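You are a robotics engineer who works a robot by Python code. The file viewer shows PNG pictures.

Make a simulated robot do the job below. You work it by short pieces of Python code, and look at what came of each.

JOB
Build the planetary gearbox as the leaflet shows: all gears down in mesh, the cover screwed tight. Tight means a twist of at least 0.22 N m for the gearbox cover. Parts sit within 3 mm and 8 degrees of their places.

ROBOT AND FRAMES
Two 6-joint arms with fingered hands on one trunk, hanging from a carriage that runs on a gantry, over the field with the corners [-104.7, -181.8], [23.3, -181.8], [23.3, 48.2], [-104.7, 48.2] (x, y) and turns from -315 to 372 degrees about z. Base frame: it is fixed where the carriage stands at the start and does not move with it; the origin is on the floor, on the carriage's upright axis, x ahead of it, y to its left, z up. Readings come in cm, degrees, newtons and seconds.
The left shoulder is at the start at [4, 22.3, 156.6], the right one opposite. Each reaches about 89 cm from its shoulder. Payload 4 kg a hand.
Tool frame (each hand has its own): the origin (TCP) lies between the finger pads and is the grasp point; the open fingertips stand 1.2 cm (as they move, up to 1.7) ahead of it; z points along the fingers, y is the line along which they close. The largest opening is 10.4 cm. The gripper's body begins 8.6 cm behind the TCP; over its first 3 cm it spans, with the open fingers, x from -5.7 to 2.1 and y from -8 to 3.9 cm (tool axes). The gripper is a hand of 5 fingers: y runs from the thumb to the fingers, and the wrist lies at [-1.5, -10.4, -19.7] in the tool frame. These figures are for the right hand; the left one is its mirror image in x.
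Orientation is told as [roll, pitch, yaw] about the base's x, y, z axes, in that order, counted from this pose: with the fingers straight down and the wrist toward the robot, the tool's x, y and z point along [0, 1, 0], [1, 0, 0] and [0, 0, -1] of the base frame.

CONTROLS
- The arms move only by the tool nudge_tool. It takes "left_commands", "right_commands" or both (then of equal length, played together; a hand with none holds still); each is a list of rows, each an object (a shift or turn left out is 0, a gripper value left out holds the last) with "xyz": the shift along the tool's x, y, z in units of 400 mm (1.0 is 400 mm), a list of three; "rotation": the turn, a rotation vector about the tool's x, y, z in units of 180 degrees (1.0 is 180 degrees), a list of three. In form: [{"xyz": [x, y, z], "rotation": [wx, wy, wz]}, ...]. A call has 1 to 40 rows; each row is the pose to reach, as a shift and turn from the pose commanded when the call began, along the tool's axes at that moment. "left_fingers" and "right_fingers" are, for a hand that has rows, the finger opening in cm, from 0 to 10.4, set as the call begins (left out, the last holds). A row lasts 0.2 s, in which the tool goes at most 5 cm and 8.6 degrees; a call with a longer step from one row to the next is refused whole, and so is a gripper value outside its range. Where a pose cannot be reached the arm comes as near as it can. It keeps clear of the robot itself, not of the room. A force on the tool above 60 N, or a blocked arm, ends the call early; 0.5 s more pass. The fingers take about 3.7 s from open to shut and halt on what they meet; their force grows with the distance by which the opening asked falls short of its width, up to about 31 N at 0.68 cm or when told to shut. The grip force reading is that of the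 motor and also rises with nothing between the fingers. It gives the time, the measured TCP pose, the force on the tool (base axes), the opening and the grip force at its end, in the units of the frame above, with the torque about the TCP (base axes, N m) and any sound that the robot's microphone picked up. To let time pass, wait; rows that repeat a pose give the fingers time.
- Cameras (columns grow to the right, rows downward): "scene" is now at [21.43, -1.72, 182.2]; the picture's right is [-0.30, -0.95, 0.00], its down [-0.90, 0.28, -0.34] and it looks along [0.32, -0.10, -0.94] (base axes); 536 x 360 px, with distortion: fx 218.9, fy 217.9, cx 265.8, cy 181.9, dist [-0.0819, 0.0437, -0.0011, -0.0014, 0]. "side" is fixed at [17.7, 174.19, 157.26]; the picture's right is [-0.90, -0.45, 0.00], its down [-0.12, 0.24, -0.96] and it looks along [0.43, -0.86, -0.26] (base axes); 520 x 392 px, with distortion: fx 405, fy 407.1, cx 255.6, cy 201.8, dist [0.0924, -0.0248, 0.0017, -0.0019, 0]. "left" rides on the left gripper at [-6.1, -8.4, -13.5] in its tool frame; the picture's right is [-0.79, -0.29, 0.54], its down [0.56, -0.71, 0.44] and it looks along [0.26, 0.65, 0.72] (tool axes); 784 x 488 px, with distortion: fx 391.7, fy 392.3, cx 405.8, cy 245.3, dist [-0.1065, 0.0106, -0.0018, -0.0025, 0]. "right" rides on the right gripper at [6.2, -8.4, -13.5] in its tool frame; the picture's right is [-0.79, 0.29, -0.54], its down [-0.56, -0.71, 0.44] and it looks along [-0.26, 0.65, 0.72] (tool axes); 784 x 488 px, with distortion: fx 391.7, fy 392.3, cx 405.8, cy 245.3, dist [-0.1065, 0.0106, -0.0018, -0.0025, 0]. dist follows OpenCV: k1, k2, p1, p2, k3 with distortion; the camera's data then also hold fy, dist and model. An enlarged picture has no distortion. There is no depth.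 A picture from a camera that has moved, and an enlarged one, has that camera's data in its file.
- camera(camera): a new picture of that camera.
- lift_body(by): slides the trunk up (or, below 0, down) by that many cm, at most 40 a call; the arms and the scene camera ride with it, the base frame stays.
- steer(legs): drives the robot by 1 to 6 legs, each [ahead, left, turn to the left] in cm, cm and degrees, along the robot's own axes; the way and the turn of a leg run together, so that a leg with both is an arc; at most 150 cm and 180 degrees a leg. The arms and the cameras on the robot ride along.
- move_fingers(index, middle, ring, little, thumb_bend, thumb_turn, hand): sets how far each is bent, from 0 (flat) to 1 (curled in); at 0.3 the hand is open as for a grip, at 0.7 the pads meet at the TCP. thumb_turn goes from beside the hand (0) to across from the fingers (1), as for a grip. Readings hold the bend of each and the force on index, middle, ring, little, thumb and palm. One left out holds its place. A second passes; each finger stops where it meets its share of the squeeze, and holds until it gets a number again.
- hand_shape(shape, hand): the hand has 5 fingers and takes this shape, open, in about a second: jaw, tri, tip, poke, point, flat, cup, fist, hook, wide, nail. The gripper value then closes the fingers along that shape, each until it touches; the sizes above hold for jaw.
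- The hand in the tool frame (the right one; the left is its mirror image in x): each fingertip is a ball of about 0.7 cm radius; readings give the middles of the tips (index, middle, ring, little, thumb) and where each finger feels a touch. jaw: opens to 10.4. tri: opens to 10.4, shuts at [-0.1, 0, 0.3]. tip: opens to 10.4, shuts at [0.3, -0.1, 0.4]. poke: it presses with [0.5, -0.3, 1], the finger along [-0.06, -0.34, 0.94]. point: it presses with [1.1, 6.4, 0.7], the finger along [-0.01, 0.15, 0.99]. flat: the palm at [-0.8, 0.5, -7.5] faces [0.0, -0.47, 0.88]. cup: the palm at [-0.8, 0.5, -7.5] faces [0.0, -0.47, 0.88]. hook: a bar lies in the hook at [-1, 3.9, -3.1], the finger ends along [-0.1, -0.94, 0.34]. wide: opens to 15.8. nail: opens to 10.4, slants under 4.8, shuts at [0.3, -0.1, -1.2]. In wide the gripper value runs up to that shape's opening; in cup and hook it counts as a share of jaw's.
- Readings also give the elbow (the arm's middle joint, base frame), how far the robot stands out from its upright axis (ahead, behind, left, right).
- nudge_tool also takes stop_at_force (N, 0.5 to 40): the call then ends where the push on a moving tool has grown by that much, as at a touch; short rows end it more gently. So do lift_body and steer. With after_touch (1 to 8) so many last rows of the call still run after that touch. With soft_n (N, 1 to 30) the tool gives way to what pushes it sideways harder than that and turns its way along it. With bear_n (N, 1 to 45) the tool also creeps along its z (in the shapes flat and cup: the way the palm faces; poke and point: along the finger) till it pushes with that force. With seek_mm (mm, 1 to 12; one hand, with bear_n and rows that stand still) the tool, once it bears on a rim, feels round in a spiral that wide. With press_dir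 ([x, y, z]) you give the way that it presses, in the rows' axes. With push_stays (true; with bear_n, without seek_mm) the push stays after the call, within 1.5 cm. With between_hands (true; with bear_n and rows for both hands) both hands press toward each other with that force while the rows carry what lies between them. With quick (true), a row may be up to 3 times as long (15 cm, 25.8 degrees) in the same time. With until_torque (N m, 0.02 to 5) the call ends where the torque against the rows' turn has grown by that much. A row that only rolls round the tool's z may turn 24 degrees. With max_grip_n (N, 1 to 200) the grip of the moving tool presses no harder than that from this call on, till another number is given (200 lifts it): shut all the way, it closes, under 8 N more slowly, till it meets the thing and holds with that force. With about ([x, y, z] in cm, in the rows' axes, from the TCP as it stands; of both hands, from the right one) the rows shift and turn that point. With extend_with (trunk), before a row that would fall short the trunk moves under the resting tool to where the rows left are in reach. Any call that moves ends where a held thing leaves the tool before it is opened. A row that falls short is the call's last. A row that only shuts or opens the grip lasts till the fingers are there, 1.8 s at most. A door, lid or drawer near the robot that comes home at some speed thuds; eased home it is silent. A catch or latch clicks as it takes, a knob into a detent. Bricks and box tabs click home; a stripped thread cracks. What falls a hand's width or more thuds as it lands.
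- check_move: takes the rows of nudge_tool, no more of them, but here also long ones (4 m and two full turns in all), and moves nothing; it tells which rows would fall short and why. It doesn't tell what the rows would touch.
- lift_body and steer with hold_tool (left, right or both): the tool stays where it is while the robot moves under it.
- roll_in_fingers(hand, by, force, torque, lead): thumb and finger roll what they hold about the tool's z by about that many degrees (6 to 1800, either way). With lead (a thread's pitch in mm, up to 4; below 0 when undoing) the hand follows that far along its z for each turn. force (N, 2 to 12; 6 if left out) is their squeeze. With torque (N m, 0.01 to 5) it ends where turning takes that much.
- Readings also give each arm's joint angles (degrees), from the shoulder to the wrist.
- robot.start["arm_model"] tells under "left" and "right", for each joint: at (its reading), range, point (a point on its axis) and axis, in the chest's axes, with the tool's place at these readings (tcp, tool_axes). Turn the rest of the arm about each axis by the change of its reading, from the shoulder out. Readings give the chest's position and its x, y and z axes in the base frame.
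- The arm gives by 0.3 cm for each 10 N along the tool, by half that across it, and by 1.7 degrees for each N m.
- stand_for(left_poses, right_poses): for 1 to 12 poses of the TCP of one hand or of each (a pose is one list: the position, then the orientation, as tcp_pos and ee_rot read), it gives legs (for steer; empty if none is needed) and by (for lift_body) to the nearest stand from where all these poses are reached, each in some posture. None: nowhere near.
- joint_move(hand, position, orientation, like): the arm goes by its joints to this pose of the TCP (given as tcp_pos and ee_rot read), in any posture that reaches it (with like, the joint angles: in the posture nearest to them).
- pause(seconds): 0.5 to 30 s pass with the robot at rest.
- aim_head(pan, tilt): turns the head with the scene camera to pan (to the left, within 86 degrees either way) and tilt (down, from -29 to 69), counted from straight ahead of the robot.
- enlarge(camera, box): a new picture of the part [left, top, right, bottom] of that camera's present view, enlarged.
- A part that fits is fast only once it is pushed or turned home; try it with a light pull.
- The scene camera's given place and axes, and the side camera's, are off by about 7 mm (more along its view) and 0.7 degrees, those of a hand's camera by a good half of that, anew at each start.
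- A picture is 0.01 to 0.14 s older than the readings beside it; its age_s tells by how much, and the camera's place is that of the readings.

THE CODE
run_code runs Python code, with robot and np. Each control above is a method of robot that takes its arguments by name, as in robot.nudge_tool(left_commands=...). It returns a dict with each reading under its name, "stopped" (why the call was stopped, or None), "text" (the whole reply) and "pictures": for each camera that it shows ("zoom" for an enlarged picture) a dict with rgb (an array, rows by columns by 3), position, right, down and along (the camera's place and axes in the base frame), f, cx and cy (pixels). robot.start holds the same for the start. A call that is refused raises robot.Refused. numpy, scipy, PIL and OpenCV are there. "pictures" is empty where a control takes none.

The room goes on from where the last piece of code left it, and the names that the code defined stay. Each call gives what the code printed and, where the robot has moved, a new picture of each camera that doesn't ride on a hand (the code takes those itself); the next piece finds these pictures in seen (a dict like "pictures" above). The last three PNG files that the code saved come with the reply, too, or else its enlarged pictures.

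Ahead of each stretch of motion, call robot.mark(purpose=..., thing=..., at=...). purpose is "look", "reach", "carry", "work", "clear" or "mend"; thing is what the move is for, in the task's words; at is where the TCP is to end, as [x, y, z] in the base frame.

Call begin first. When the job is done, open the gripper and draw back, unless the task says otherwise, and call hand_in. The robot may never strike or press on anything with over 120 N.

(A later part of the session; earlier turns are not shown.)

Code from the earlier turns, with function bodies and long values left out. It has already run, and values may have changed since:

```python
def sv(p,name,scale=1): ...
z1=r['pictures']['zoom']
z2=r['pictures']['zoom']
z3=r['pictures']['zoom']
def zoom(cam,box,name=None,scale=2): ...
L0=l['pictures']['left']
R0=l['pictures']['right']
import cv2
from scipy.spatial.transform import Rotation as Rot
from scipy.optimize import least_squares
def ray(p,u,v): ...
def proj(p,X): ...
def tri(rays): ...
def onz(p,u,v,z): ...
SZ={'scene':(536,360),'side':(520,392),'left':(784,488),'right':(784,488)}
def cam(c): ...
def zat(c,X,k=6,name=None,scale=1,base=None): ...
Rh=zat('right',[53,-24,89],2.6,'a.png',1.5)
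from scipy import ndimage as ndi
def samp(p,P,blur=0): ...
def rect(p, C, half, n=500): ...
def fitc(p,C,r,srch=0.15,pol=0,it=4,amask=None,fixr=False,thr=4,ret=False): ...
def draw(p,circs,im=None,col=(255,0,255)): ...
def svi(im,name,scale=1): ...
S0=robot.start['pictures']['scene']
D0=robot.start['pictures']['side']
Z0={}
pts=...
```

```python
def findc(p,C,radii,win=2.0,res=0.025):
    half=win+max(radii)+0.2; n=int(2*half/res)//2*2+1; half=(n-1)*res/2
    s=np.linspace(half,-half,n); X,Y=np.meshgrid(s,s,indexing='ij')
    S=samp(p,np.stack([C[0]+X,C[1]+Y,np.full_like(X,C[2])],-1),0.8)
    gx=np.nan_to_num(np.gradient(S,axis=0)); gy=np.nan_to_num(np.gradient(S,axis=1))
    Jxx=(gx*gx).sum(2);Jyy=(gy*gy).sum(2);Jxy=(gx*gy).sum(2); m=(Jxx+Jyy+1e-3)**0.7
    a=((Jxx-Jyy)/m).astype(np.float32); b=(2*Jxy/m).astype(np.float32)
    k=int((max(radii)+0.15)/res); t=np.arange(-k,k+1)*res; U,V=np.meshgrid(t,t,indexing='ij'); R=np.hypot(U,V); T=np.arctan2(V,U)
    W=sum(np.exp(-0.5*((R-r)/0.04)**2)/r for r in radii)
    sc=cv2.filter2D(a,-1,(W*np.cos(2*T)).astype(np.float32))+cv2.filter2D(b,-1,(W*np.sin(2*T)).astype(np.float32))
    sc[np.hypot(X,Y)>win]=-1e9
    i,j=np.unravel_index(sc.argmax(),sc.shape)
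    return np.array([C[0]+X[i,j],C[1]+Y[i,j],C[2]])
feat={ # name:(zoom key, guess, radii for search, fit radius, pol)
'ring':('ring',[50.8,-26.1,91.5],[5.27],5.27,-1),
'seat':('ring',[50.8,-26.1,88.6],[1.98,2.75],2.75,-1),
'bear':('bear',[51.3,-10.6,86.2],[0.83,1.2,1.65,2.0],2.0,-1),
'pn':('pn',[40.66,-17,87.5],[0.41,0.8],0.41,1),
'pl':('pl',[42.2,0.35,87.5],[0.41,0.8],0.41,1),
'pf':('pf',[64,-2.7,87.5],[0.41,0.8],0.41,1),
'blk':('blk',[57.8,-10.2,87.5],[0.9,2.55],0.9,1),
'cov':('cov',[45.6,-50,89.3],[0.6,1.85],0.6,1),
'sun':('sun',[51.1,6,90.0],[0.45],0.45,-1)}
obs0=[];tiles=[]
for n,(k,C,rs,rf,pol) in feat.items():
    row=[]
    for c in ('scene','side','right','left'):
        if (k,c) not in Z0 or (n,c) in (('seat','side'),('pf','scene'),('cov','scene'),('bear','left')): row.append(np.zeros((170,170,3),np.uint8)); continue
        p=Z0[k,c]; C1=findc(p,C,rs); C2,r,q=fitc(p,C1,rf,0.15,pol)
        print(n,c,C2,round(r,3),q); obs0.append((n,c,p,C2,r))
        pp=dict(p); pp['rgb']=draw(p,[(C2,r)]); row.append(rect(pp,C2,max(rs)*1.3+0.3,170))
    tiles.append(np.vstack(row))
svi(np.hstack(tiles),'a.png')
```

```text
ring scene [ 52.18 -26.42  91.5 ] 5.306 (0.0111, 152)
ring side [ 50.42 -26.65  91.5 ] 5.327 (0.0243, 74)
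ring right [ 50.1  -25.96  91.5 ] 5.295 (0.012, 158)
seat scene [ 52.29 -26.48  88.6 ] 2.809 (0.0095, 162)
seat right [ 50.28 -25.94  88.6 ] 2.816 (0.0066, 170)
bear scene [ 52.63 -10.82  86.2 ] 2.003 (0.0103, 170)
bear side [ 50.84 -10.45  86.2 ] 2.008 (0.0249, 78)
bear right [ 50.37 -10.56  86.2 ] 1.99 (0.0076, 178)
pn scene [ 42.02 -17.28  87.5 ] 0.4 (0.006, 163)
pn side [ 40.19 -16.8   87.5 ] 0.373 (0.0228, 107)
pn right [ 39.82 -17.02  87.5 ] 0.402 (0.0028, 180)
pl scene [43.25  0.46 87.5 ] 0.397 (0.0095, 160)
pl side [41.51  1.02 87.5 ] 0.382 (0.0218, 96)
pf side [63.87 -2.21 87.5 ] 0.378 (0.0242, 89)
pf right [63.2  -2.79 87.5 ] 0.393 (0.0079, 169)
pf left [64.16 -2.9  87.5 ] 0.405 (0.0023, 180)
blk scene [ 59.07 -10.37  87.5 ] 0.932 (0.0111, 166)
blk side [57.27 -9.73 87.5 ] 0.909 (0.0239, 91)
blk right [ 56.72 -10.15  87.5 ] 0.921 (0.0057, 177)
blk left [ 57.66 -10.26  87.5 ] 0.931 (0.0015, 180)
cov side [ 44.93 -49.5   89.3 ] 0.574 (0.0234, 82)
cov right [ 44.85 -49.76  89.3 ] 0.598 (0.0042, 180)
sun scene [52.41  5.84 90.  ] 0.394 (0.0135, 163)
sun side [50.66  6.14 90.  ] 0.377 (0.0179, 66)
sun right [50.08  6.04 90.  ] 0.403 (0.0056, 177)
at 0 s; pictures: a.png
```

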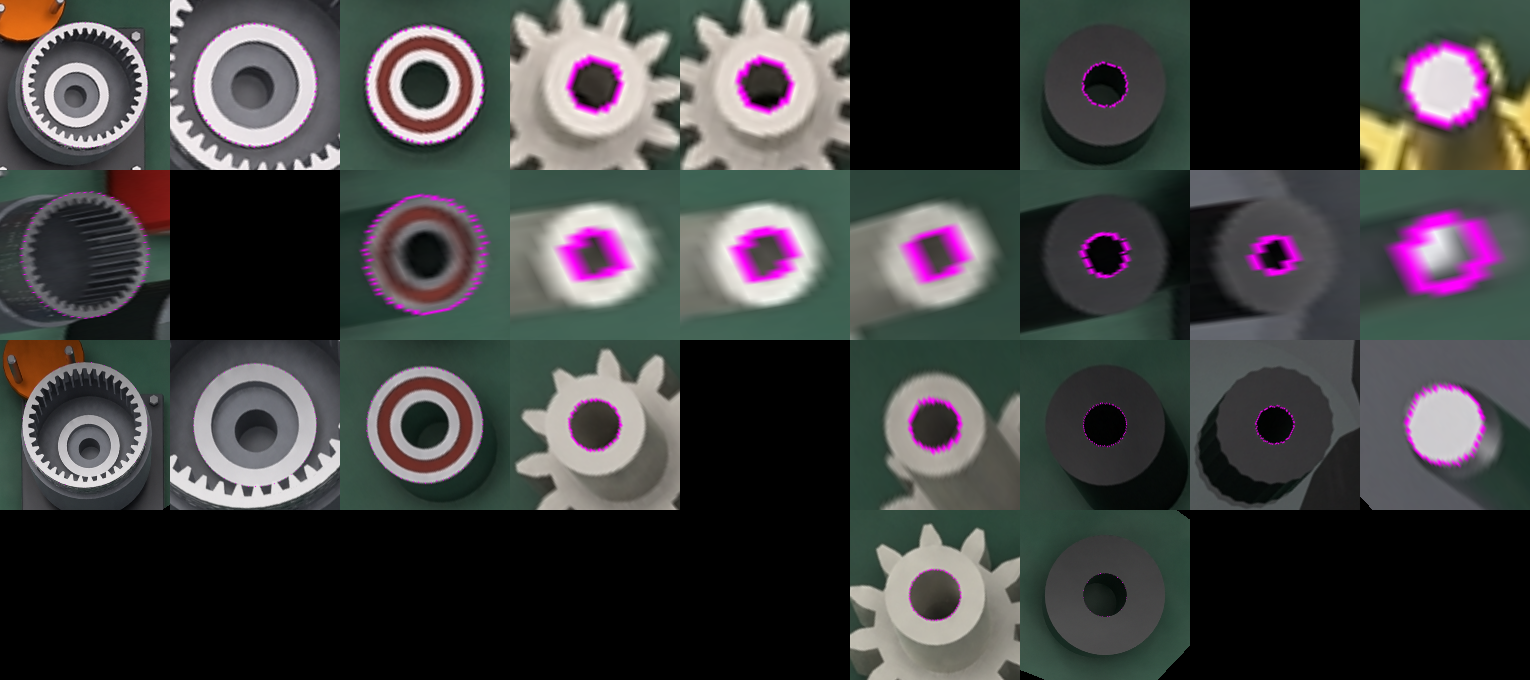

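```python
def camR(p):
    M=np.stack([p['right'],p['down'],p['along']],1); U,_,Vt=np.linalg.svd(M); return U@Vt
OBS=[]; MOUNT={c:np.zeros(6) for c in SZ}; PTS={}
def addobs(n,c,p,X,view,sig=None):
    # p may be corrected; store the direction in the camera frame with the nominal pose
    d=(np.array(X)-p['position']); d=np.array([d@p['right'],d@p['down'],d@p['along']]); dist=np.linalg.norm(d); d/=dist
    nom=p.get('nom',p)
    OBS.append(dict(n=n,c=c,pos=np.array(nom['position'],float),R=camR(nom),d=d,view=(c,view),sig=sig or {'scene':0.02,'side':0.03}.get(c,0.012)))
    PTS.setdefault(n,np.array(X,float))
def corr(p,c,view=None):
    nom=p.get('nom',p); q=dict(p); q['nom']={k:nom[k] for k in('position','right','down','along')}
    m=MOUNT[c].copy()
    if view is not None and (c,view) in VIEW: m=m+VIEW[c,view]
    R=camR(nom); q['position']=nom['position']+R@m[:3]; R2=R@Rot.from_rotvec(m[3:]).as_matrix()
    q['right'],q['down'],q['along']=R2.T; return q
VIEW={}; EXTRA=[]
def BA(show=True):
    names=sorted({o['n'] for o in OBS}); views=sorted({o['view'] for o in OBS},key=str); cams=list(SZ)
    ni={n:i for i,n in enumerate(names)}; vi={v:i for i,v in enumerate(views)}
    x0=np.concatenate([np.concatenate([MOUNT[c] for c in cams]),np.concatenate([VIEW.get(v,np.zeros(6)) for v in views]),np.concatenate([PTS[n] for n in names])])
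    oc=np.array([cams.index(o['c']) for o in OBS]); ov=np.array([vi[o['view']] for o in OBS]); on=np.array([ni[o['n']] for o in OBS])
    pos=np.array([o['pos'] for o in OBS]); R=np.array([o['R'] for o in OBS]); d=np.array([o['d'] for o in OBS]); sg=np.array([o['sig'] for o in OBS])
    ps=np.array([[.5,.5,.8]+[np.radians(.5)]*3 if c in('scene','side') else [.3,.3,.4]+[np.radians(.3)]*3 for c in cams])
    vs=np.array([[.001]*3+[1e-5]*3 if v[0]=='side' else [.05]*3+[np.radians(.07)]*3 for v in views])
    def un(x): return x[:24].reshape(4,6),x[24:24+6*len(views)].reshape(-1,6),x[24+6*len(views):].reshape(-1,3)
    def f(x):
        M,V,P=un(x); m=M[oc]+V[ov]
        o=pos+np.einsum('nij,nj->ni',R,m[:,:3]); dd=np.einsum('nij,nj->ni',R,Rot.from_rotvec(m[:,3:]).apply(d))
        e=np.cross(P[on]-o,dd)/sg[:,None]
        PP={n:P[i] for n,i in ni.items()}
        ex=[np.atleast_1d(g(PP)) for g in EXTRA]
        return np.concatenate([e.ravel(),(M/ps).ravel(),(V/vs).ravel()]+ex)
    s=least_squares(f,x0,loss='soft_l1',f_scale=3,x_scale='jac'); M,V,P=un(s.x)
    sd=np.sqrt(np.diag(np.linalg.inv(s.jac.T@s.jac))); sM,sV,sP=un(sd)
    for i,c in enumerate(cams): MOUNT[c]=M[i]
    for v,i in vi.items(): VIEW[v]=V[i]
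    for n,i in ni.items(): PTS[n]=P[i]
    e=np.linalg.norm(f(s.x)[:3*len(OBS)].reshape(-1,3),axis=1)*sg
    if show:
        for i,c in enumerate(cams): print(c,M[i,:3],np.degrees(M[i,3:]),'sd',sM[i,:3],np.degrees(sM[i,3:]))
        for n,i in ni.items(): print(n,P[i],sP[i])
    print('rms',round(float(np.sqrt((e**2).mean())),4),'worst',[(OBS[i]['n'],OBS[i]['view'],round(float(e[i]),3)) for i in np.argsort(-e)[:4]])
for n,c,p,C,r in obs0: addobs(n,c,p,C,0)
EXTRA=[lambda P:(P['ring']-P['seat'])[:2]/0.005, lambda P:np.array([P['pn'][2]-P['pl'][2],P['pn'][2]-P['pf'][2]])/0.01]
BA()
svi(np.hstack([cv2.resize(Z0['car',c]['rgb'],None,fx=s,fy=s,interpolation=cv2.INTER_CUBIC)[y:y+600,x:x+600] for c,s,x,y in(('scene',4,770,400),('side',4,740,480),('right',2.5,680,300))]),'a.png')
```

```text
scene [-0.05  0.96 -0.52] [-0.22  0.14  0.11] sd [0.39 0.39 0.35] [0.23 0.24 0.15]
side [0.2  0.15 0.02] [ 0.07 -0.15  0.2 ] sd [0.43 0.37 0.7 ] [0.11 0.13 0.1 ]
left [-0.13  0.01  0.01] [ 0.11 -0.01  0.17] sd [0.23 0.23 0.28] [0.25 0.28 0.23]
right [ 0.27 -0.13  0.45] [0.08 0.04 0.41] sd [0.24 0.23 0.28] [0.15 0.17 0.13]
bear [ 51.27 -10.61  85.97] [0.25 0.23 0.29]
blk [ 57.76 -10.18  87.19] [0.26 0.23 0.29]
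cov [ 45.48 -50.06  88.93] [0.29 0.31 0.32]
pf [64.4  -2.74 87.19] [0.26 0.24 0.29]
pl [41.92  0.74 87.19] [0.24 0.22 0.29]
pn [ 40.63 -17.06  87.19] [0.25 0.23 0.29]
ring [ 50.74 -26.18  91.48] [0.26 0.24 0.29]
seat [ 50.74 -26.18  88.86] [0.26 0.24 0.29]
sun [51.07  6.11 89.85] [0.24 0.23 0.28]
rms 0.0115 worst [('sun', ('side', 0), 0.033), ('cov', ('side', 0), 0.023), ('sun', ('scene', 0), 0.015), ('blk', ('scene', 0), 0.015)]
at 0 s; pictures: a.png
```

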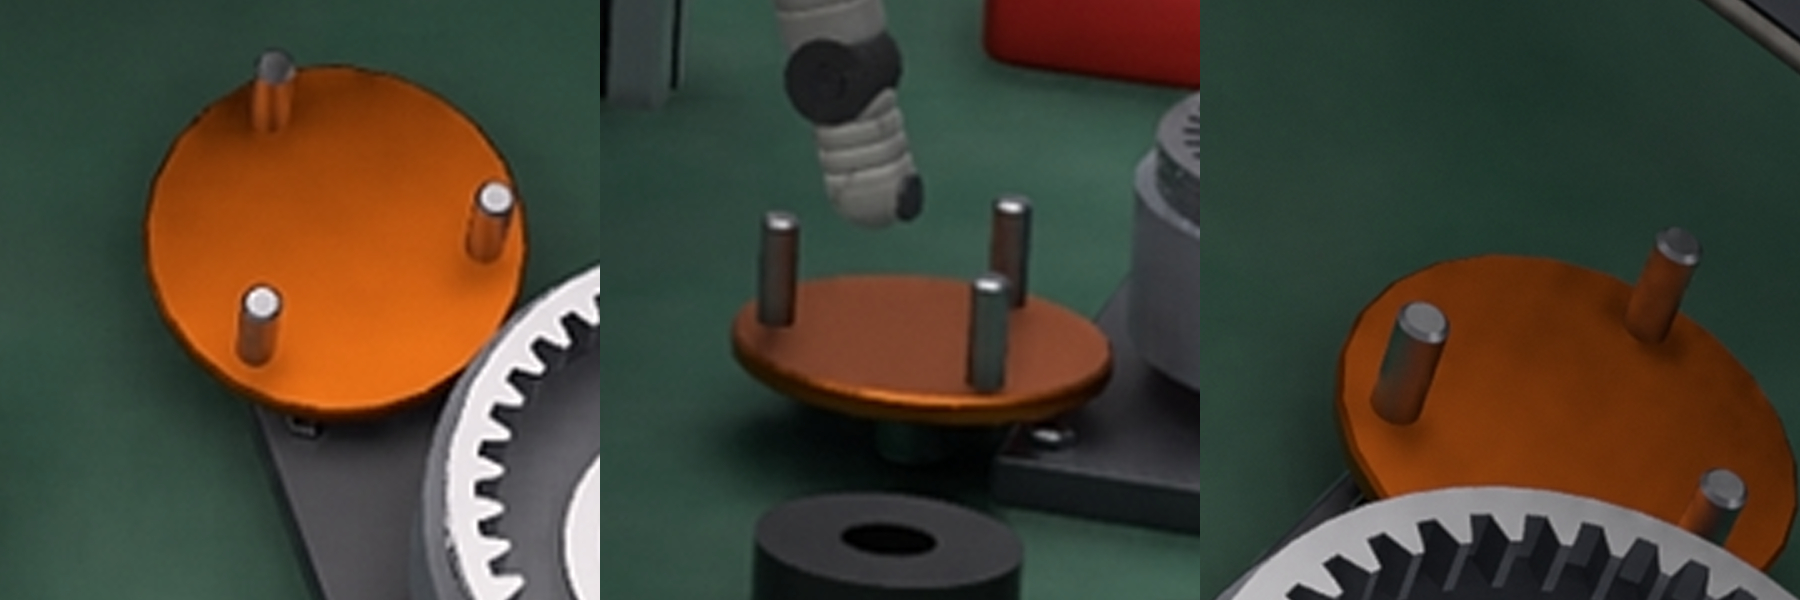

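```python
def unc(u,v,s,x,y): return ((u+x+0.5)/s-0.5,(v+y+0.5)/s-0.5)
cl={'pinA':[(261,301),(990-600,285),(1423-1200,321)],'pinB':[(275,67),(778-600,220),(1678-1200,243)],'pinC':[(495,198),(1011-600,206),(1723-1200,486)]}
for n,uv in cl.items():
    rs=[ray(corr(Z0['car',c],c,0),*unc(*uv[i],s,x,y)) for i,(c,s,x,y) in enumerate((('scene',4,770,400),('side',4,740,480),('right',2.5,680,300)))]
    X,e=tri(rs); PTS[n]=X; print(n,X,e)
cc=np.mean([PTS[n] for n in cl],0); print(cc,[ (np.linalg.norm(PTS[n]-cc).round(2), np.degrees(np.arctan2(*(PTS[n]-cc)[[1,0]])).round(1)) for n in cl])
def vrect(p,C,half=4,z0=84,z1=93,ppc=60):
    d=np.array(C)-p['position']; d[2]=0; d/=np.linalg.norm(d); e=np.array([d[1],-d[0],0])
    s=np.arange(-half,half,1/ppc); z=np.arange(z1,z0,-1/ppc); Zz,Ss=np.meshgrid(z,s,indexing='ij')
    P=np.stack([C[0]+Ss*e[0],C[1]+Ss*e[1],Zz],-1); im=np.nan_to_num(samp(p,P)*1.3).clip(0,255).astype(np.uint8)
    for zz in range(int(np.ceil(z0)),int(z1)+1):
        y=int(round((z1-zz)*ppc)); 
        if 0<=y<im.shape[0]: im[y,::6]=(255,255,0); cv2.putText(im,str(zz),(0,y-2),0,0.4,(255,255,0))
    for ss in range(-int(half),int(half)+1):
        x=int(round((ss+half)*ppc))
        if 0<=x<im.shape[1]: im[::6,x]=(0,255,255)
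    return im
svi(np.hstack([vrect(corr(Z0[k,'side'],'side',0),C,h,84,92) for k,C,h in(('car',cc,4.5),('bear',PTS['bear'],3),('pn',PTS['pn'],2.5),('sun',PTS['sun'],2.5))]),'a.png')
svi(np.hstack([vrect(corr(Z0[k,'side'],'side',0),C,h,83,94) for k,C,h in(('ring',PTS['ring'],6.5),('cov',PTS['cov'],6.5))]),'b.png')
sl=zoom('side',[290,120,380,250],'c.png',2)
print(corr(z1,'scene',0)['position'])
```

```text
pinA [ 58.07 -19.41  89.55] [0.06, 0.03, 0.04]
pinB [ 62.88 -21.32  89.62] [0.07, 0.04, 0.04]
pinC [ 58.8  -24.54  89.58] [0.05, 0.03, 0.05]
[ 59.92 -21.76  89.58] [(np.float64(2.99), np.float64(128.2)), (np.float64(3.0), np.float64(8.4)), (np.float64(3.0), np.float64(-111.8))]
[ 20.41  -1.35 182.36]
at 0 s; pictures: a.png, b.png, c.png
```

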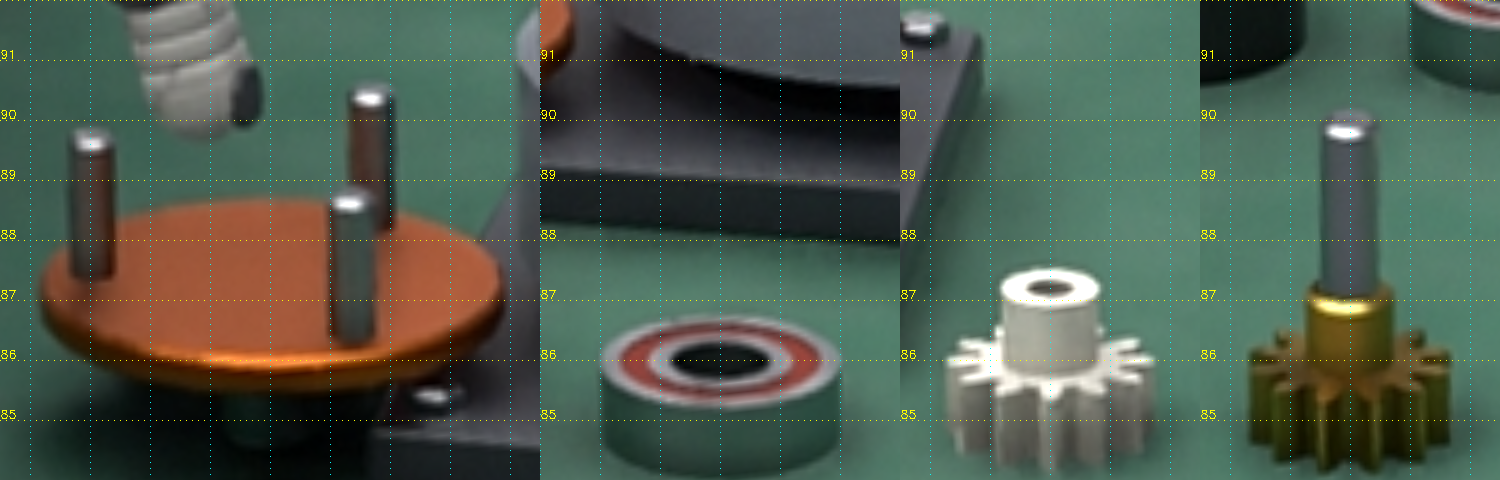

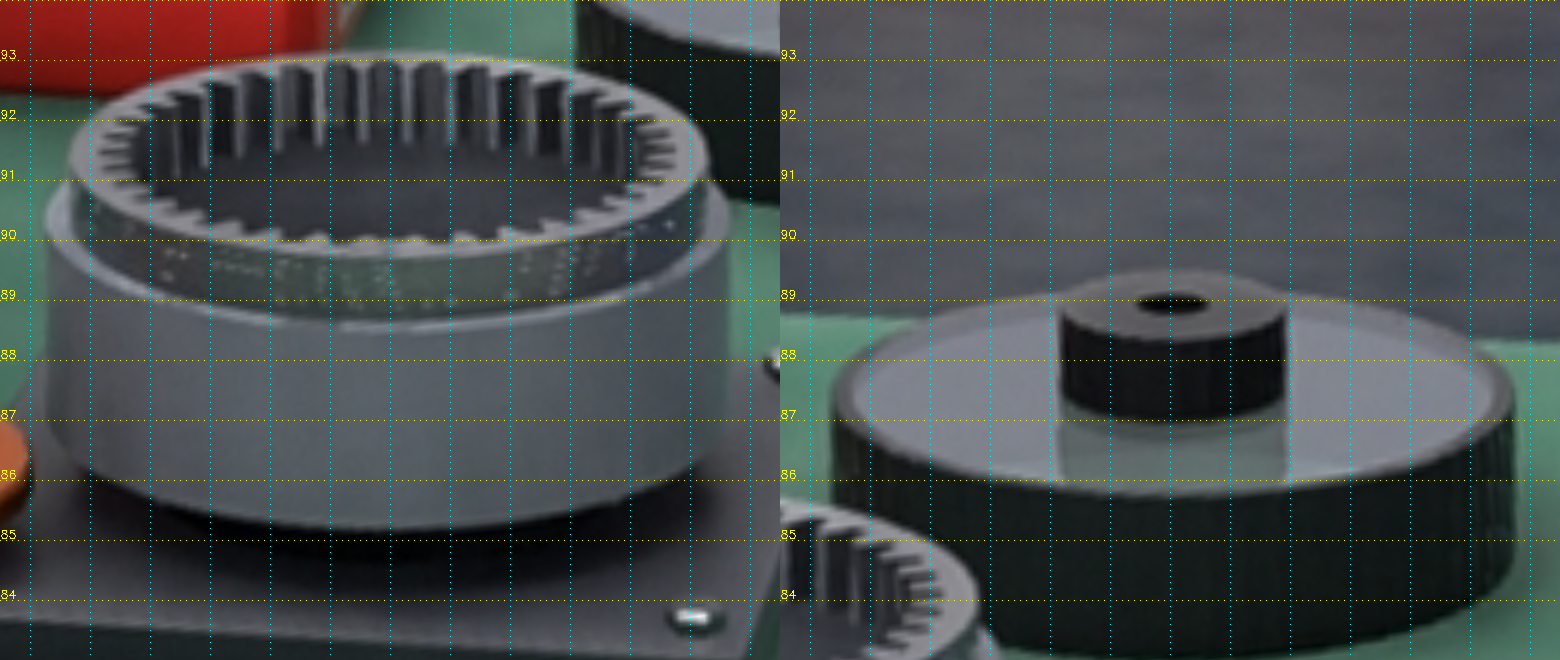

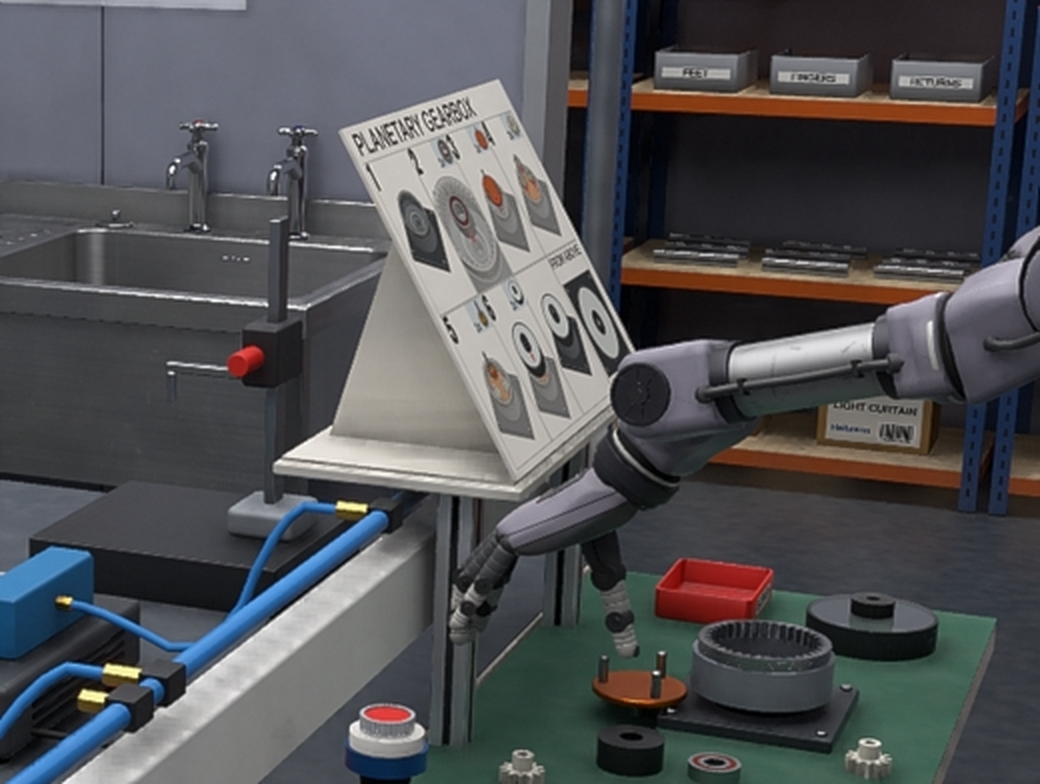

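```python
s1=corr(z1,'scene',0); s2=corr(sl,'side',0); s3=corr(z2,'scene',0); l0=corr(L0,'left',0); r0=corr(R0,'right',0)
print('ledge front-left',tri([ray(s1,141,340),ray(s2,517/2,489/2),ray(l0,316,62)]))
print('ledge front-right',tri([ray(s1,422,264),ray(r0,520,152)]))
print('top-left',tri([ray(s1,85,95),ray(s2,339/2,130/2)]))
print('top-right',tri([ray(s1,435,17),ray(s2,499/2,80/2)]))
print('post',onz(l0,548,228,84.8),onz(l0,580,211,84.8), 'post2',onz(s3,313,38,84.8),onz(s3,335,32,84.8))
print('table edge',onz(s3,65,343,84.8),onz(s3,490,208,84.8),'back',onz(l0,400,290,84.8))
print('yellow thing',onz(l0,262,440,88))
hz=corr(zat('side',[60,0,105],6,base=D0),'side',0)
def xzrect(p,y,x0,x1,z0,z1,ppc=40):
    Zz,Xx=np.meshgrid(np.arange(z1,z0,-1/ppc),np.arange(x1,x0,-1/ppc),indexing='ij')
    im=np.nan_to_num(samp(p,np.stack([Xx,np.full_like(Xx,y),Zz],-1))*1.3).clip(0,255).astype(np.uint8)
    for zz in range(int(np.ceil(z0)),int(z1)+1):
        yy=int(round((z1-zz)*ppc))
        if 0<=yy<im.shape[0]: im[yy,::5]=(255,255,0); cv2.putText(im,str(zz),(0,yy-2),0,0.4,(255,255,0))
    for xx in range(int(np.ceil(x0)),int(x1)+1):
        x=int(round((x1-xx)*ppc))
        if 0<=x<im.shape[1]: im[::5,x]=(0,255,255); cv2.putText(im,str(xx),(x+2,12),0,0.4,(0,255,255))
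    return im
svi(xzrect(hz,-0.5,46,72,95,120),'a.png')
AM=robot.start['arm_model']
def fk(h,q):
    m=AM[h]; T=np.eye(4); out=[]
    for i in range(7):
        a=np.array(m['axis'][i]); pt=np.array(m['point'][i]); out.append((T@np.r_[pt,1])[:3])
        if np.linalg.norm(a)<0.5: continue
        R=Rot.from_rotvec(a/np.linalg.norm(a)*np.radians(q[i]-m['at'][i])).as_matrix(); A=np.eye(4); A[:3,:3]=R; A[:3,3]=pt-R@pt; T=T@A
    return (T@np.r_[m['tcp'],1])[:3], T[:3,:3]@np.array(m['tool_axes']).T, out
B0=np.array([[0,1,0],[1,0,0],[0,0,-1.]]).T
def Rof(rpy): return Rot.from_euler('xyz',rpy,degrees=True).as_matrix()@B0
def rpyof(R): return Rot.from_matrix(R@B0.T).as_euler('xyz',degrees=True)
def ik(h,P,rpy,chest,q0):
    idx=[0,1,3,4,5,6]; rg=np.array(AM[h]['range'])[idx]; R=Rof(rpy); P=np.array(P)-chest
    def full(x): q=np.zeros(7); q[idx]=x; return q
    def f(x):
        p,Rr,_=fk(h,full(x)); return np.r_[p-P,np.degrees(Rot.from_matrix(Rr@R.T).as_rotvec())*0.3]
    s=least_squares(f,np.clip(np.array(q0)[idx],rg[:,0]+.01,rg[:,1]-.01),bounds=(rg[:,0],rg[:,1])); return full(s.x),np.linalg.norm(s.fun)
qR=robot.start['right_joint angles']; qL=robot.start['left_joint angles']
for dz in (0,-12,-22):
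    print('dz',dz)
    for n in ('ring','bear','pf','sun','pl','cov'):
        q=qR
        for yaw in (-40,0,30,60,90):
            q,e=ik('right',PTS[n]+[0,0,.5],[0,0,yaw],np.array([0,0,156.6+dz]),qR); print(n,yaw,q.round(0),round(e,1))
```

```text
ledge front-left (array([ 66.24,  -4.15, 107.62]), [0.21, 0.26, 0.42])
ledge front-right (array([ 66.41, -48.07, 107.26]), [0.27, 0.27])
top-left (array([ 81.77,  -5.42, 134.22]), [0.08, 0.08])
top-right (array([ 81.51, -47.38, 134.21]), [0.08, 0.08])
post [70.96 -7.76 84.8 ] [ 70.63 -10.43  84.8 ] post2 [ 70.68 -41.59  84.8 ] [ 70.64 -45.42  84.8 ]
table edge [35.89  9.09 84.8 ] [ 35.75 -55.89  84.8 ] back [74.12  5.81 84.8 ]
yellow thing [66.5  21.39 88.  ]
dz 0
ring -40 [ 10.  -7.   0.  56. -45. -44.  66.] 0.0
ring 0 [  7.  -1.   0.  67.  -1. -37.   1.] 0.0
ring 30 [ 11.   6.   0.  67.  31. -49. -44.] 0.0
ring 60 [ 22.   9.   0.  53.  47. -64. -79.] 0.0
ring 90 [  42.    8.    0.   19.   46.  -71. -115.] 0.6
bear -40 [ 31. -16.   0.   2. -87. -38. 120.] 0.0
bear 0 [ 16. -14.   0.  33. -49. -17.  43.] 0.0
bear 30 [ 19. -11.   0.  43.  15. -30. -40.] 0.0
bear 60 [ 36.  -6.   0.  17.  43. -40. -88.] 0.1
bear 90 [  38.   -6.    0.   17.   38.  -53. -109.] 2.7
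pf -40 [ 38. -17.   0.   2. -85. -29. 118.] 8.2
pf 0 [  37.  -12.    0.    2. -107.   -9.  107.] 6.4
pf 30 [ 40. -15.   0.  12.  17. -12. -40.] 6.3
pf 60 [ 42. -13.   0.  15.  34. -27. -79.] 7.6
pf 90 [  43.  -13.    0.   16.   34.  -40. -103.] 9.8
sun -40 [  29.  -23.    0.    2. -102.  -34.  133.] 5.2
sun 0 [  31.  -23.    0.    2. -103.  -23.  101.] 0.8
sun 30 [ 29. -23.   0.  23.  -2. -20. -24.] 2.1
sun 60 [ 37. -22.   0.  16.  20. -32. -66.] 0.0
sun 90 [ 40. -20.   0.  15.  27. -46. -95.] 2.5
pl -40 [  22.  -23.    0.    2. -105.  -45.  137.] 3.4
pl 0 [  0. -23.   0.  43. -87. -17.  72.] 1.2
pl 30 [  2. -23.   0.  59.   1. -31. -36.] 1.1
pl 60 [  8. -20.   0.  58.  16. -48. -69.] 0.0
pl 90 [ 20. -17.   0.  43.  23. -62. -95.] 0.0
cov -40 [  8.  17.   0.  49. -14. -30.  52.] 0.0
cov 0 [ 10.  25.   0.  52.  47. -31. -31.] 0.0
cov 30 [ 29.  29.   0.  21.  75. -48. -91.] 0.4
cov 60 [  32.   29.    0.   21.   68.  -60. -111.] 3.0
cov 90 [  35.   27.    0.   20.   55.  -70. -131.] 5.1
dz -12
ring -40 [  6. -10.   0.  85. -36. -64.  47.] 0.0
ring 0 [  4.  -1.   0.  94.  -1. -61.  -0.] 0.0
ring 30 [  7.   7.   0.  93.  26. -68. -32.] 0.0
ring 60 [ 15.  12.   0.  85.  44. -81. -61.] 0.0
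ring 90 [ 26.  11.   0.  70.  47. -97. -90.] 0.0
bear -40 [ 11. -23.   0.  60. -58. -53.  68.] 1.4
bear 0 [  6. -21.   0.  75. -26. -45.   8.] 0.0
bear 30 [  9. -15.   0.  79.   5. -56. -34.] 0.0
bear 60 [ 16.  -9.   0.  73.  24. -71. -63.] 0.0
bear 90 [ 27.  -7.   0.  58.  31. -84. -90.] 0.0
pf -40 [ 47. -23.   0.   2. -69. -45. 102.] 2.0
pf 0 [ 39. -21.   0.  20. -44. -30.  41.] 0.0
pf 30 [ 42. -17.   0.  26.   1. -34. -23.] 0.0
pf 60 [ 51. -13.   0.  15.  28. -43. -68.] 1.5
pf 90 [ 53. -12.   0.  16.  32. -56. -95.] 4.4
sun -40 [ 51. -23.   0.   2. -25. -49.  70.] 12.4
sun 0 [ 17. -23.   0.  65.   1. -52.  -4.] 9.2
sun 30 [ 17. -23.   0.  68.  12. -58. -35.] 5.8
sun 60 [ 22. -23.   0.  64.  17. -68. -59.] 2.8
sun 90 [ 31. -23.   0.  51.  19. -78. -82.] 0.7
pl -40 [  3. -23.   0.  76. -20. -60.  40.] 12.0
pl 0 [ -4. -23.   0.  88.   4. -51. -14.] 8.0
pl 30 [ -3. -23.   0.  89.  12. -60. -43.] 4.8
pl 60 [  2. -23.   0.  87.  15. -73. -65.] 2.1
pl 90 [ 10. -23.   0.  78.  15. -87. -87.] 0.4
cov -40 [ -1.  24.   0.  84.  -2. -55.  47.] 0.0
cov 0 [ -3.  35.   0.  84.  38. -45.  -4.] 0.0
cov 30 [  4.  40.   0.  75.  68. -56. -50.] 0.0
cov 60 [ 20.  37.   0.  55.  73. -78. -88.] 0.0
cov 90 [-66. 121.   0. 106.  83.   5. -46.] 13.0
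dz -22
ring -40 [ 10. -13.   0. 100. -36. -79.  36.] 0.0
ring 0 [  7.  -2.   0. 109.  -2. -79.  -1.] 0.0
ring 30 [  9.   9.   0. 108.  26. -84. -24.] 0.0
ring 60 [ 16.  15.   0. 100.  47. -93. -49.] 0.0
ring 90 [  26.   14.    0.   88.   53. -109.  -76.] 0.0
bear -40 [ 14. -23.   0.  81. -38. -72.  44.] 4.9
bear 0 [  7. -23.   0.  94. -18. -65.  -3.] 1.7
bear 30 [  9. -19.   0.  96.   0. -73. -32.] 0.0
bear 60 [ 16. -11.   0.  92.  20. -87. -56.] 0.0
bear 90 [  25.   -8.    0.   80.   30. -101.  -80.] 0.0
pf -40 [ 59. -23.   0.   2. -47. -55.  83.] 3.9
pf 0 [ 34. -23.   0.  53. -24. -54.  15.] 1.8
pf 30 [ 34. -21.   0.  58.  -4. -59. -22.] 0.0
pf 60 [ 44. -15.   0.  47.  19. -69. -55.] 0.0
pf 90 [ 61. -12.   0.  16.  32. -70. -88.] 1.2
sun -40 [ 33. -23.   0.  60. -12. -86.  47.] 14.9
sun 0 [ 19. -23.   0.  82.   6. -74.  -3.] 11.4
sun 30 [ 19. -23.   0.  84.  15. -78. -31.] 8.0
sun 60 [ 24. -23.   0.  79.  21. -86. -53.] 4.9
sun 90 [ 32. -23.   0.  68.  24. -96. -75.] 2.8
pl -40 [  6. -23.   0.  96. -10. -85.  33.] 14.4
pl 0 [ -3. -23.   0. 106.   8. -74. -13.] 10.4
pl 30 [ -1. -23.   0. 106.  16. -80. -38.] 7.0
pl 60 [  4. -23.   0. 102.  20. -92. -59.] 4.2
pl 90 [  12.  -23.    0.   94.   21. -105.  -79.] 2.5
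cov -40 [ -3.  32.   0. 102.   5. -71.  49.] 0.0
cov 0 [ -9.  48.   0. 102.  40. -52.  11.] 0.0
cov 30 [ -3.  53.   0.  93.  72. -57. -33.] 0.0
cov 60 [ 12.  48.   0.  78.  81. -81. -71.] 0.0
cov 90 [-66. 118.   0.  83.   4.  37.  31.] 6.3
at 0 s; pictures: a.png
```

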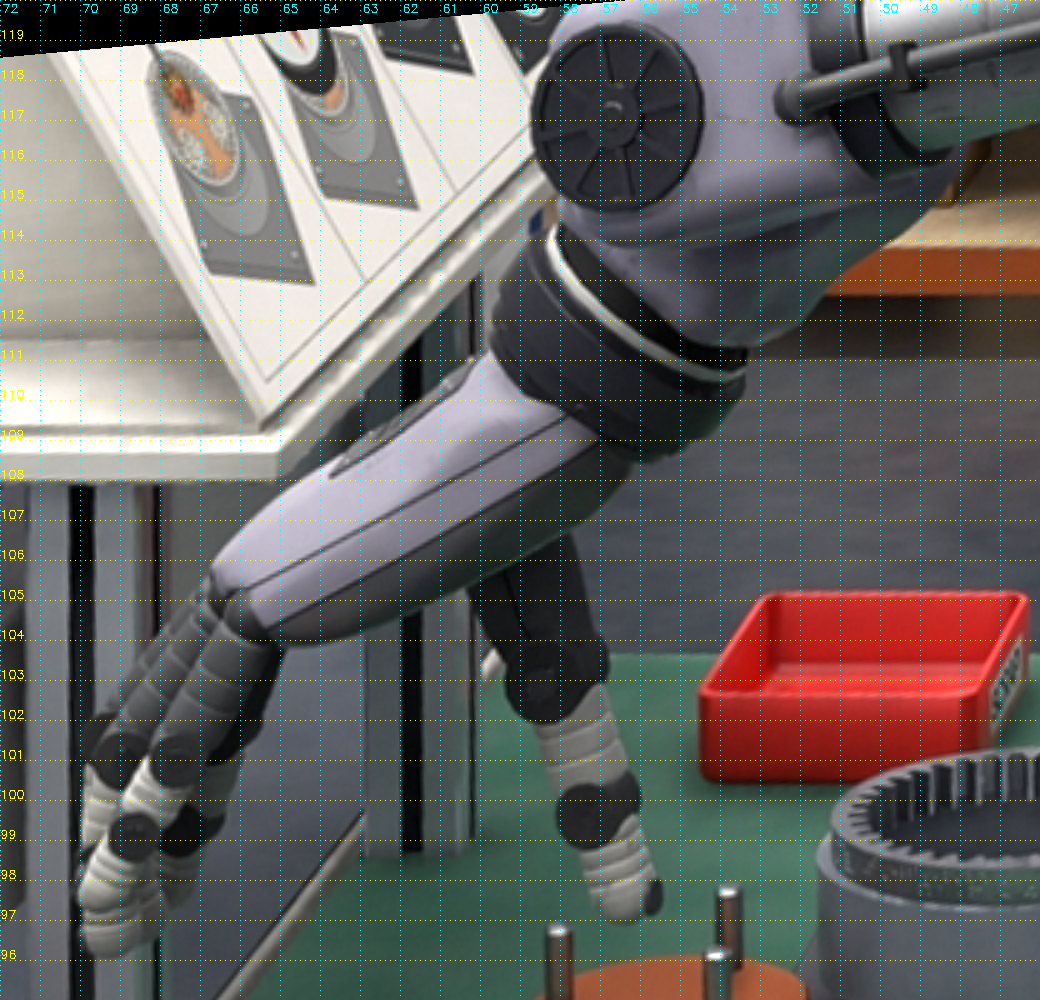

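```python
import itertools,time
def ikb(h,P,rpy,base,q0):
    bx,by,hd,z=base; Rz=Rot.from_euler('z',-hd,degrees=True)
    return ik(h,Rz.apply(np.array(P)-[bx,by,z]),rpyof(Rz.as_matrix()@Rof(rpy)),np.zeros(3),q0)
def margin(h,q,e):
    rg=np.array(AM[h]['range']); m=np.minimum(q-rg[:,0],rg[:,1]-q); m[2]=99; m[3]=min(m[3],(q[3]-15)/2); return min(m.min(),abs(q[5])-8)-e*10
need=[('ring',[0,-30,30,60]),('bear',[10]),('pf',[20]),('sun',[25]),('pl',[25]),('pn',[10]),('cov',[0]),('pinB',[0,30])]
res=[];t=time.time()
for b in itertools.product((6,12),(0,7,14),(0,15),(156.6,148)):
    ms=[]
    for n,ys in need:
        for y in ys:
            q,e=ikb('right',PTS[n]+[0,0,.3],[0,0,y],b,[7,0,0,80,0,-50,-y]); ms.append(margin('right',q,e))
    res.append((min(ms),b,np.round(ms)))
for r in sorted(res,key=lambda r:-r[0])[:10]: print(r)
print(time.time()-t)
```

```text
(np.float64(10.875425351001194), (6, 14, 15, 148), array([25., 41., 21., 36., 33., 30., 12., 17., 22., 11., 32., 31.]))
(np.float64(6.966459033006441), (6, 7, 15, 156.6), array([23., 33., 27., 31., 18., 14.,  7.,  9., 15., 10., 22., 21.]))
(np.float64(3.1829709229868888), (12, 7, 15, 156.6), array([19., 33., 22., 36., 16., 20.,  3.,  6., 10.,  4., 23., 29.]))
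(np.float64(1.0618194243392591), (12, 14, 0, 156.6), array([27., 30., 32., 26., 22., 16.,  3., 10., 21.,  1., 22., 18.]))
(np.float64(0.6843084823627581), (6, 0, 15, 156.6), array([27., 27., 31., 34., 16.,  8.,  1.,  1., 16.,  5., 22., 23.]))
(np.float64(0.20204434752632186), (6, 14, 0, 148), array([39., 36., 37., 31., 22., 16.,  0.,  6., 34., 21., 26., 23.]))
(np.float64(-0.17621580226462233), (6, 7, 15, 148), array([35., 41., 30., 41., 24., 21.,  2.,  4., 29., -0., 34., 33.]))
(np.float64(-1.239512993974179), (12, 14, 15, 156.6), array([13., 28., 17., 30., 15., 23., 12., 16.,  6., -1., 20., 26.]))
(np.float64(-9.904136831572819), (6, 14, 15, 156.6), array([ 17.,  30.,  24.,  25.,  18.,  16.,  15.,  19.,  11., -10.,  20.,  17.]))
(np.float64(-11.209359278806026), (12, 14, 0, 148), array([ 38.,  38.,  42.,  37.,  22.,  15., -11.,   4.,  32.,  21.,  33.,  31.]))
4.36108136177063
at 0 s; pictures: none, as the robot has not moved
```

```python
from scipy.spatial.transform import Slerp
from scipy.interpolate import PchipInterpolator
ST=robot.start
CMD={'left':(np.array([62.3,0.03,98.18]),Rof([0,0,0])),'right':(np.array([31.84,-36.71,115.06]),Rof([0,0,0]))}
def rows_for(h,poses):
    P0,R0_=CMD[h]
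    return [{'xyz':(R0_.T@(P-P0)/40).tolist(),'rotation':(Rot.from_matrix(R0_.T@R).as_rotvec()/np.pi).tolist()} for P,R in poses]
def asR(o): return Rof(o) if np.ndim(o)==1 else np.array(o)
def path(h,wps,v=3.5,w=6.5,ease=True):
    Ps=[CMD[h][0]]+[np.array(p,float) for p,_ in wps]; Rs=[CMD[h][1]]
    for _,o in wps: Rs.append(Rs[-1] if o is None else asR(o))
    d=[max(np.linalg.norm(Ps[i+1]-Ps[i])/v,np.degrees(Rot.from_matrix(Rs[i].T@Rs[i+1]).magnitude())/w,1e-3) for i in range(len(wps))]
    s=np.r_[0,np.cumsum(d)]; fp=PchipInterpolator(s,np.array(Ps)); fr=Slerp(s,Rot.from_matrix(np.array(Rs)))
    n=max(1,int(np.ceil(s[-1])))
    while True:
        if ease and n>3:
            vv=np.ones(n); vv[0]=vv[-1]=0.4; vv[1]=vv[-2]=0.8; u=np.cumsum(vv)/vv.sum()*s[-1]
        else: u=np.arange(1,n+1)/n*s[-1]
        u=np.minimum(u,s[-1]); PP=fp(np.r_[0,u]); RR=fr(np.r_[0,u])
        if np.linalg.norm(np.diff(PP,axis=0),axis=1).max()<=min(4.9,v*1.25) and np.degrees((RR[:-1].inv()*RR[1:]).magnitude()).max()<=min(8.4,w*1.25): break
        n+=1
    return [(PP[i],RR[i].as_matrix()) for i in range(1,n+1)]
def rep(r,h='right'):
    global ST; ST=r
    print('t',r['time_s'],'stop:',r['stopped'],'| pos',r[h+'_tcp_pos'],'rot',r[h+'_ee_rot'],'cmd',CMD[h][0],'F',r[h+'_wrist_force'],'T',r[h+'_torque'],'gap',r[h+'_finger_gap'],'grip',r[h+'_grasp_force'],'ff',r.get(h+'_finger forces'))
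    ex=[l for l in r['text'].split('\n') if not l.startswith(('left_','right_','time_s','trunk','robot x','stands','chest','head'))]
    if ex: print('  ',ex)
    return r
def go(h,wps,v=3.5,w=6.5,fingers=None,hold=0,ease=True,**kw):
    ps=path(h,wps,v,w,ease); ps=ps+[ps[-1]]*hold; a={h+'_commands':rows_for(h,ps)}
    if fingers is not None: a[h+'_fingers']=fingers
    r=robot.nudge_tool(**a,**kw)
    if r['stopped'] is None and not any(k in kw for k in('bear_n','soft_n')): CMD[h]=ps[-1]
    else: CMD[h]=(np.array(r[h+'_tcp_pos']),Rof(r[h+'_ee_rot']))
    return rep(r,h)
BASE=(7,12,15,149.5)
def to0(P,rpy):
    Rz=Rot.from_euler('z',-BASE[2],degrees=True); return Rz.apply(np.array(P)-[BASE[0],BASE[1],BASE[3]-156.6]),rpyof(Rz.as_matrix()@Rof(rpy))
def lcam(P,rpy):
    R=Rof(rpy); q=dict(L0); q['position']=np.array(P)+R@[-6.1,-8.4,-13.5]
    for k in('right','down','along'): q[k]=R@B0.T@L0[k]
    return q
for P in ([52,27,103],[54,30,106],[30,28,108],[26,32,104]):
  for rpy in ([0,0,-30],[0,0,-60],[0,-15,-60],[-20,0,-30],[-30,0,-15],[-35,0,-30]):
    P0,r0_=to0(P,rpy); q=qL; 
    for u in np.linspace(0.2,1,5): q,e=ik('left',CMD['left'][0]*(1-u)+P0*u,r0_*u,np.array([0,0,156.6]),q)
    lc=lcam(P,rpy); print(P,rpy,P0,q.round(0),round(e,1),'cam',lc['position'],proj(lc,PTS['ring'])[0].round(0))
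```

```text
[52, 27, 103] [0, 0, -30] [ 47.35   2.84 110.1 ] [  10.  -19.    0.   93.  164.   76. -172.] 16.4 cam [ 41.68  25.92 116.5 ] [ 774. -125.]
[52, 27, 103] [0, 0, -60] [ 47.35   2.84 110.1 ] [  59.  -23.    0.    2.  144.   57. -172.] 22.0 cam [ 42.52  31.22 116.5 ] [521. -55.]
[52, 27, 103] [0, -15, -60] [ 47.35   2.84 110.1 ] [ 11. -15.   0.  97.  35. -91. -68.] 0.0 cam [ 40.91  34.   113.87] [565.  26.]
[52, 27, 103] [-20, 0, -30] [ 47.35   2.84 110.1 ] [  12.  -20.    0.   92.  164.   82. -172.] 16.1 cam [ 44.17  30.23 117.77] [724.  37.]
[52, 27, 103] [-30, 0, -15] [ 47.35   2.84 110.1 ] [   6.  -22.    0.   99.  164.   78. -172.] 12.9 cam [ 44.27  30.59 117.74] [796. 147.]
[52, 27, 103] [-35, 0, -30] [ 47.35   2.84 110.1 ] [  12.  -21.    0.   93.  164.   85. -172.] 16.9 cam [ 46.1   33.58 117.56] [673. 127.]
[54, 30, 106] [0, 0, -30] [ 50.06   5.22 113.1 ] [  13.  -17.    0.   95.  164.   79. -172.] 16.5 cam [ 43.68  28.92 119.5 ] [ 801. -113.]
[54, 30, 106] [0, 0, -60] [ 50.06   5.22 113.1 ] [  23.  -18.    0.   82.  164.   85. -172.] 25.0 cam [ 44.52  34.22 119.5 ] [542. -52.]
[54, 30, 106] [0, -15, -60] [ 50.06   5.22 113.1 ] [ 16. -10.   0.  97.  39. -94. -64.] 0.0 cam [ 42.91  37.   116.87] [586.  29.]
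[54, 30, 106] [-20, 0, -30] [ 50.06   5.22 113.1 ] [  16.  -18.    0.   94.  164.   86. -172.] 16.4 cam [ 46.17  33.23 120.77] [739.  53.]
[54, 30, 106] [-30, 0, -15] [ 50.06   5.22 113.1 ] [  11.  -20.    0.  100.  164.   83. -172.] 13.3 cam [ 46.27  33.59 120.74] [806. 167.]
[54, 30, 106] [-35, 0, -30] [ 50.06   5.22 113.1 ] [  16.  -19.    0.   95.  164.   89. -172.] 17.4 cam [ 48.1   36.58 120.56] [683. 143.]
[30, 28, 108] [0, 0, -30] [ 26.36   9.5  115.1 ] [ -54.   73.    0.  144.  164.   11. -121.] 12.6 cam [ 19.68  26.92 121.5 ] [588. -60.]
[30, 28, 108] [0, 0, -60] [ 26.36   9.5  115.1 ] [ -50.   93.    0.  144.  164.    3. -123.] 13.3 cam [ 20.52  32.22 121.5 ] [405.  35.]
[30, 28, 108] [0, -15, -60] [ 26.36   9.5  115.1 ] [ -23.   -8.    0.  141.   44. -101.  -63.] 0.0 cam [ 18.91  35.   118.87] [458. 110.]
[30, 28, 108] [-20, 0, -30] [ 26.36   9.5  115.1 ] [ -17.  -18.    0.  136.  164.  103. -172.] 20.1 cam [ 22.17  31.23 122.77] [565.  40.]
[30, 28, 108] [-30, 0, -15] [ 26.36   9.5  115.1 ] [ -20.  -21.    0.  139.  164.  101. -172.] 16.5 cam [ 22.27  31.59 122.74] [639. 102.]
[30, 28, 108] [-35, 0, -30] [ 26.36   9.5  115.1 ] [ -14.  -21.    0.  135.  164.  110. -172.] 20.3 cam [ 24.1   34.58 122.56] [534. 101.]
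[26, 32, 104] [0, 0, -30] [ 23.53  14.4  111.1 ] [ -59.   74.    0.  143.  164.   16. -125.] 9.9 cam [ 15.68  30.92 117.5 ] [ 565. -100.]
[26, 32, 104] [0, 0, -60] [ 23.53  14.4  111.1 ] [-66. 147.   0. 144. 115.  30. -49.] 8.3 cam [ 16.52  36.22 117.5 ] [376.  12.]
[26, 32, 104] [0, -15, -60] [ 23.53  14.4  111.1 ] [-32.  13.   0. 138.  58. -81. -62.] 0.0 cam [ 14.91  39.   114.87] [433.  90.]
[26, 32, 104] [-20, 0, -30] [ 23.53  14.4  111.1 ] [-56.  89.   0. 140. 164.   7. -96.] 10.0 cam [ 18.17  35.23 118.77] [554.   2.]
[26, 32, 104] [-30, 0, -15] [ 23.53  14.4  111.1 ] [ -37.  -13.    0.  139.  164.   74. -172.] 16.9 cam [ 18.27  35.59 118.74] [641.  62.]
[26, 32, 104] [-35, 0, -30] [ 23.53  14.4  111.1 ] [ -29.  -14.    0.  137.  164.   89. -172.] 21.1 cam [ 20.1   38.58 118.56] [531.  64.]
at 0 s; pictures: none, as the robot has not moved
```

```python
ps=path('left',[([56,2,114.5],[0,0,10])])
c=robot.check_move(left_commands=rows_for('left',ps)); print(c['text'])
q,e=ik('left',[56,2,114.5],[0,0,10],np.array([0,0,156.6]),qL); print(q,e)
if e<0.1:
    robot.mark(purpose='clear',thing='planet gear',at=[56,2,114.5])
    go('left',[([56,2,114.5],[0,0,10])])
    robot.mark(purpose='reach',thing='bearing',at=[47.2,-15.2,108])
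    r=robot.steer(legs=[[8.5,11.0,15]]); print(r['stopped'])
    r=robot.lift_body(by=-7); print(r['text'])
```

```text
left hand would fall short: row 2, 3, 4, 5, 6 (row 2: the arm would meet the robot's body; short by 2.3 cm and 1.0 degrees; no clear posture reaches the last pose from here; with extend_with the robot looks for a place from which the rows are in reach)
left fingertips at the last pose, as now bent (base frame): [[61.8, 2.0, 114.2], [61.6, 4.1, 114.1], [61.2, 6.1, 114.5], [60.4, 8.4, 116.3], [50.1, 1.0, 114.3]]
[  15.48  -23.      0.     94.47  152.54   73.39 -172.  ] 0.4939459591113188
at 0 s; pictures: scene, side
```

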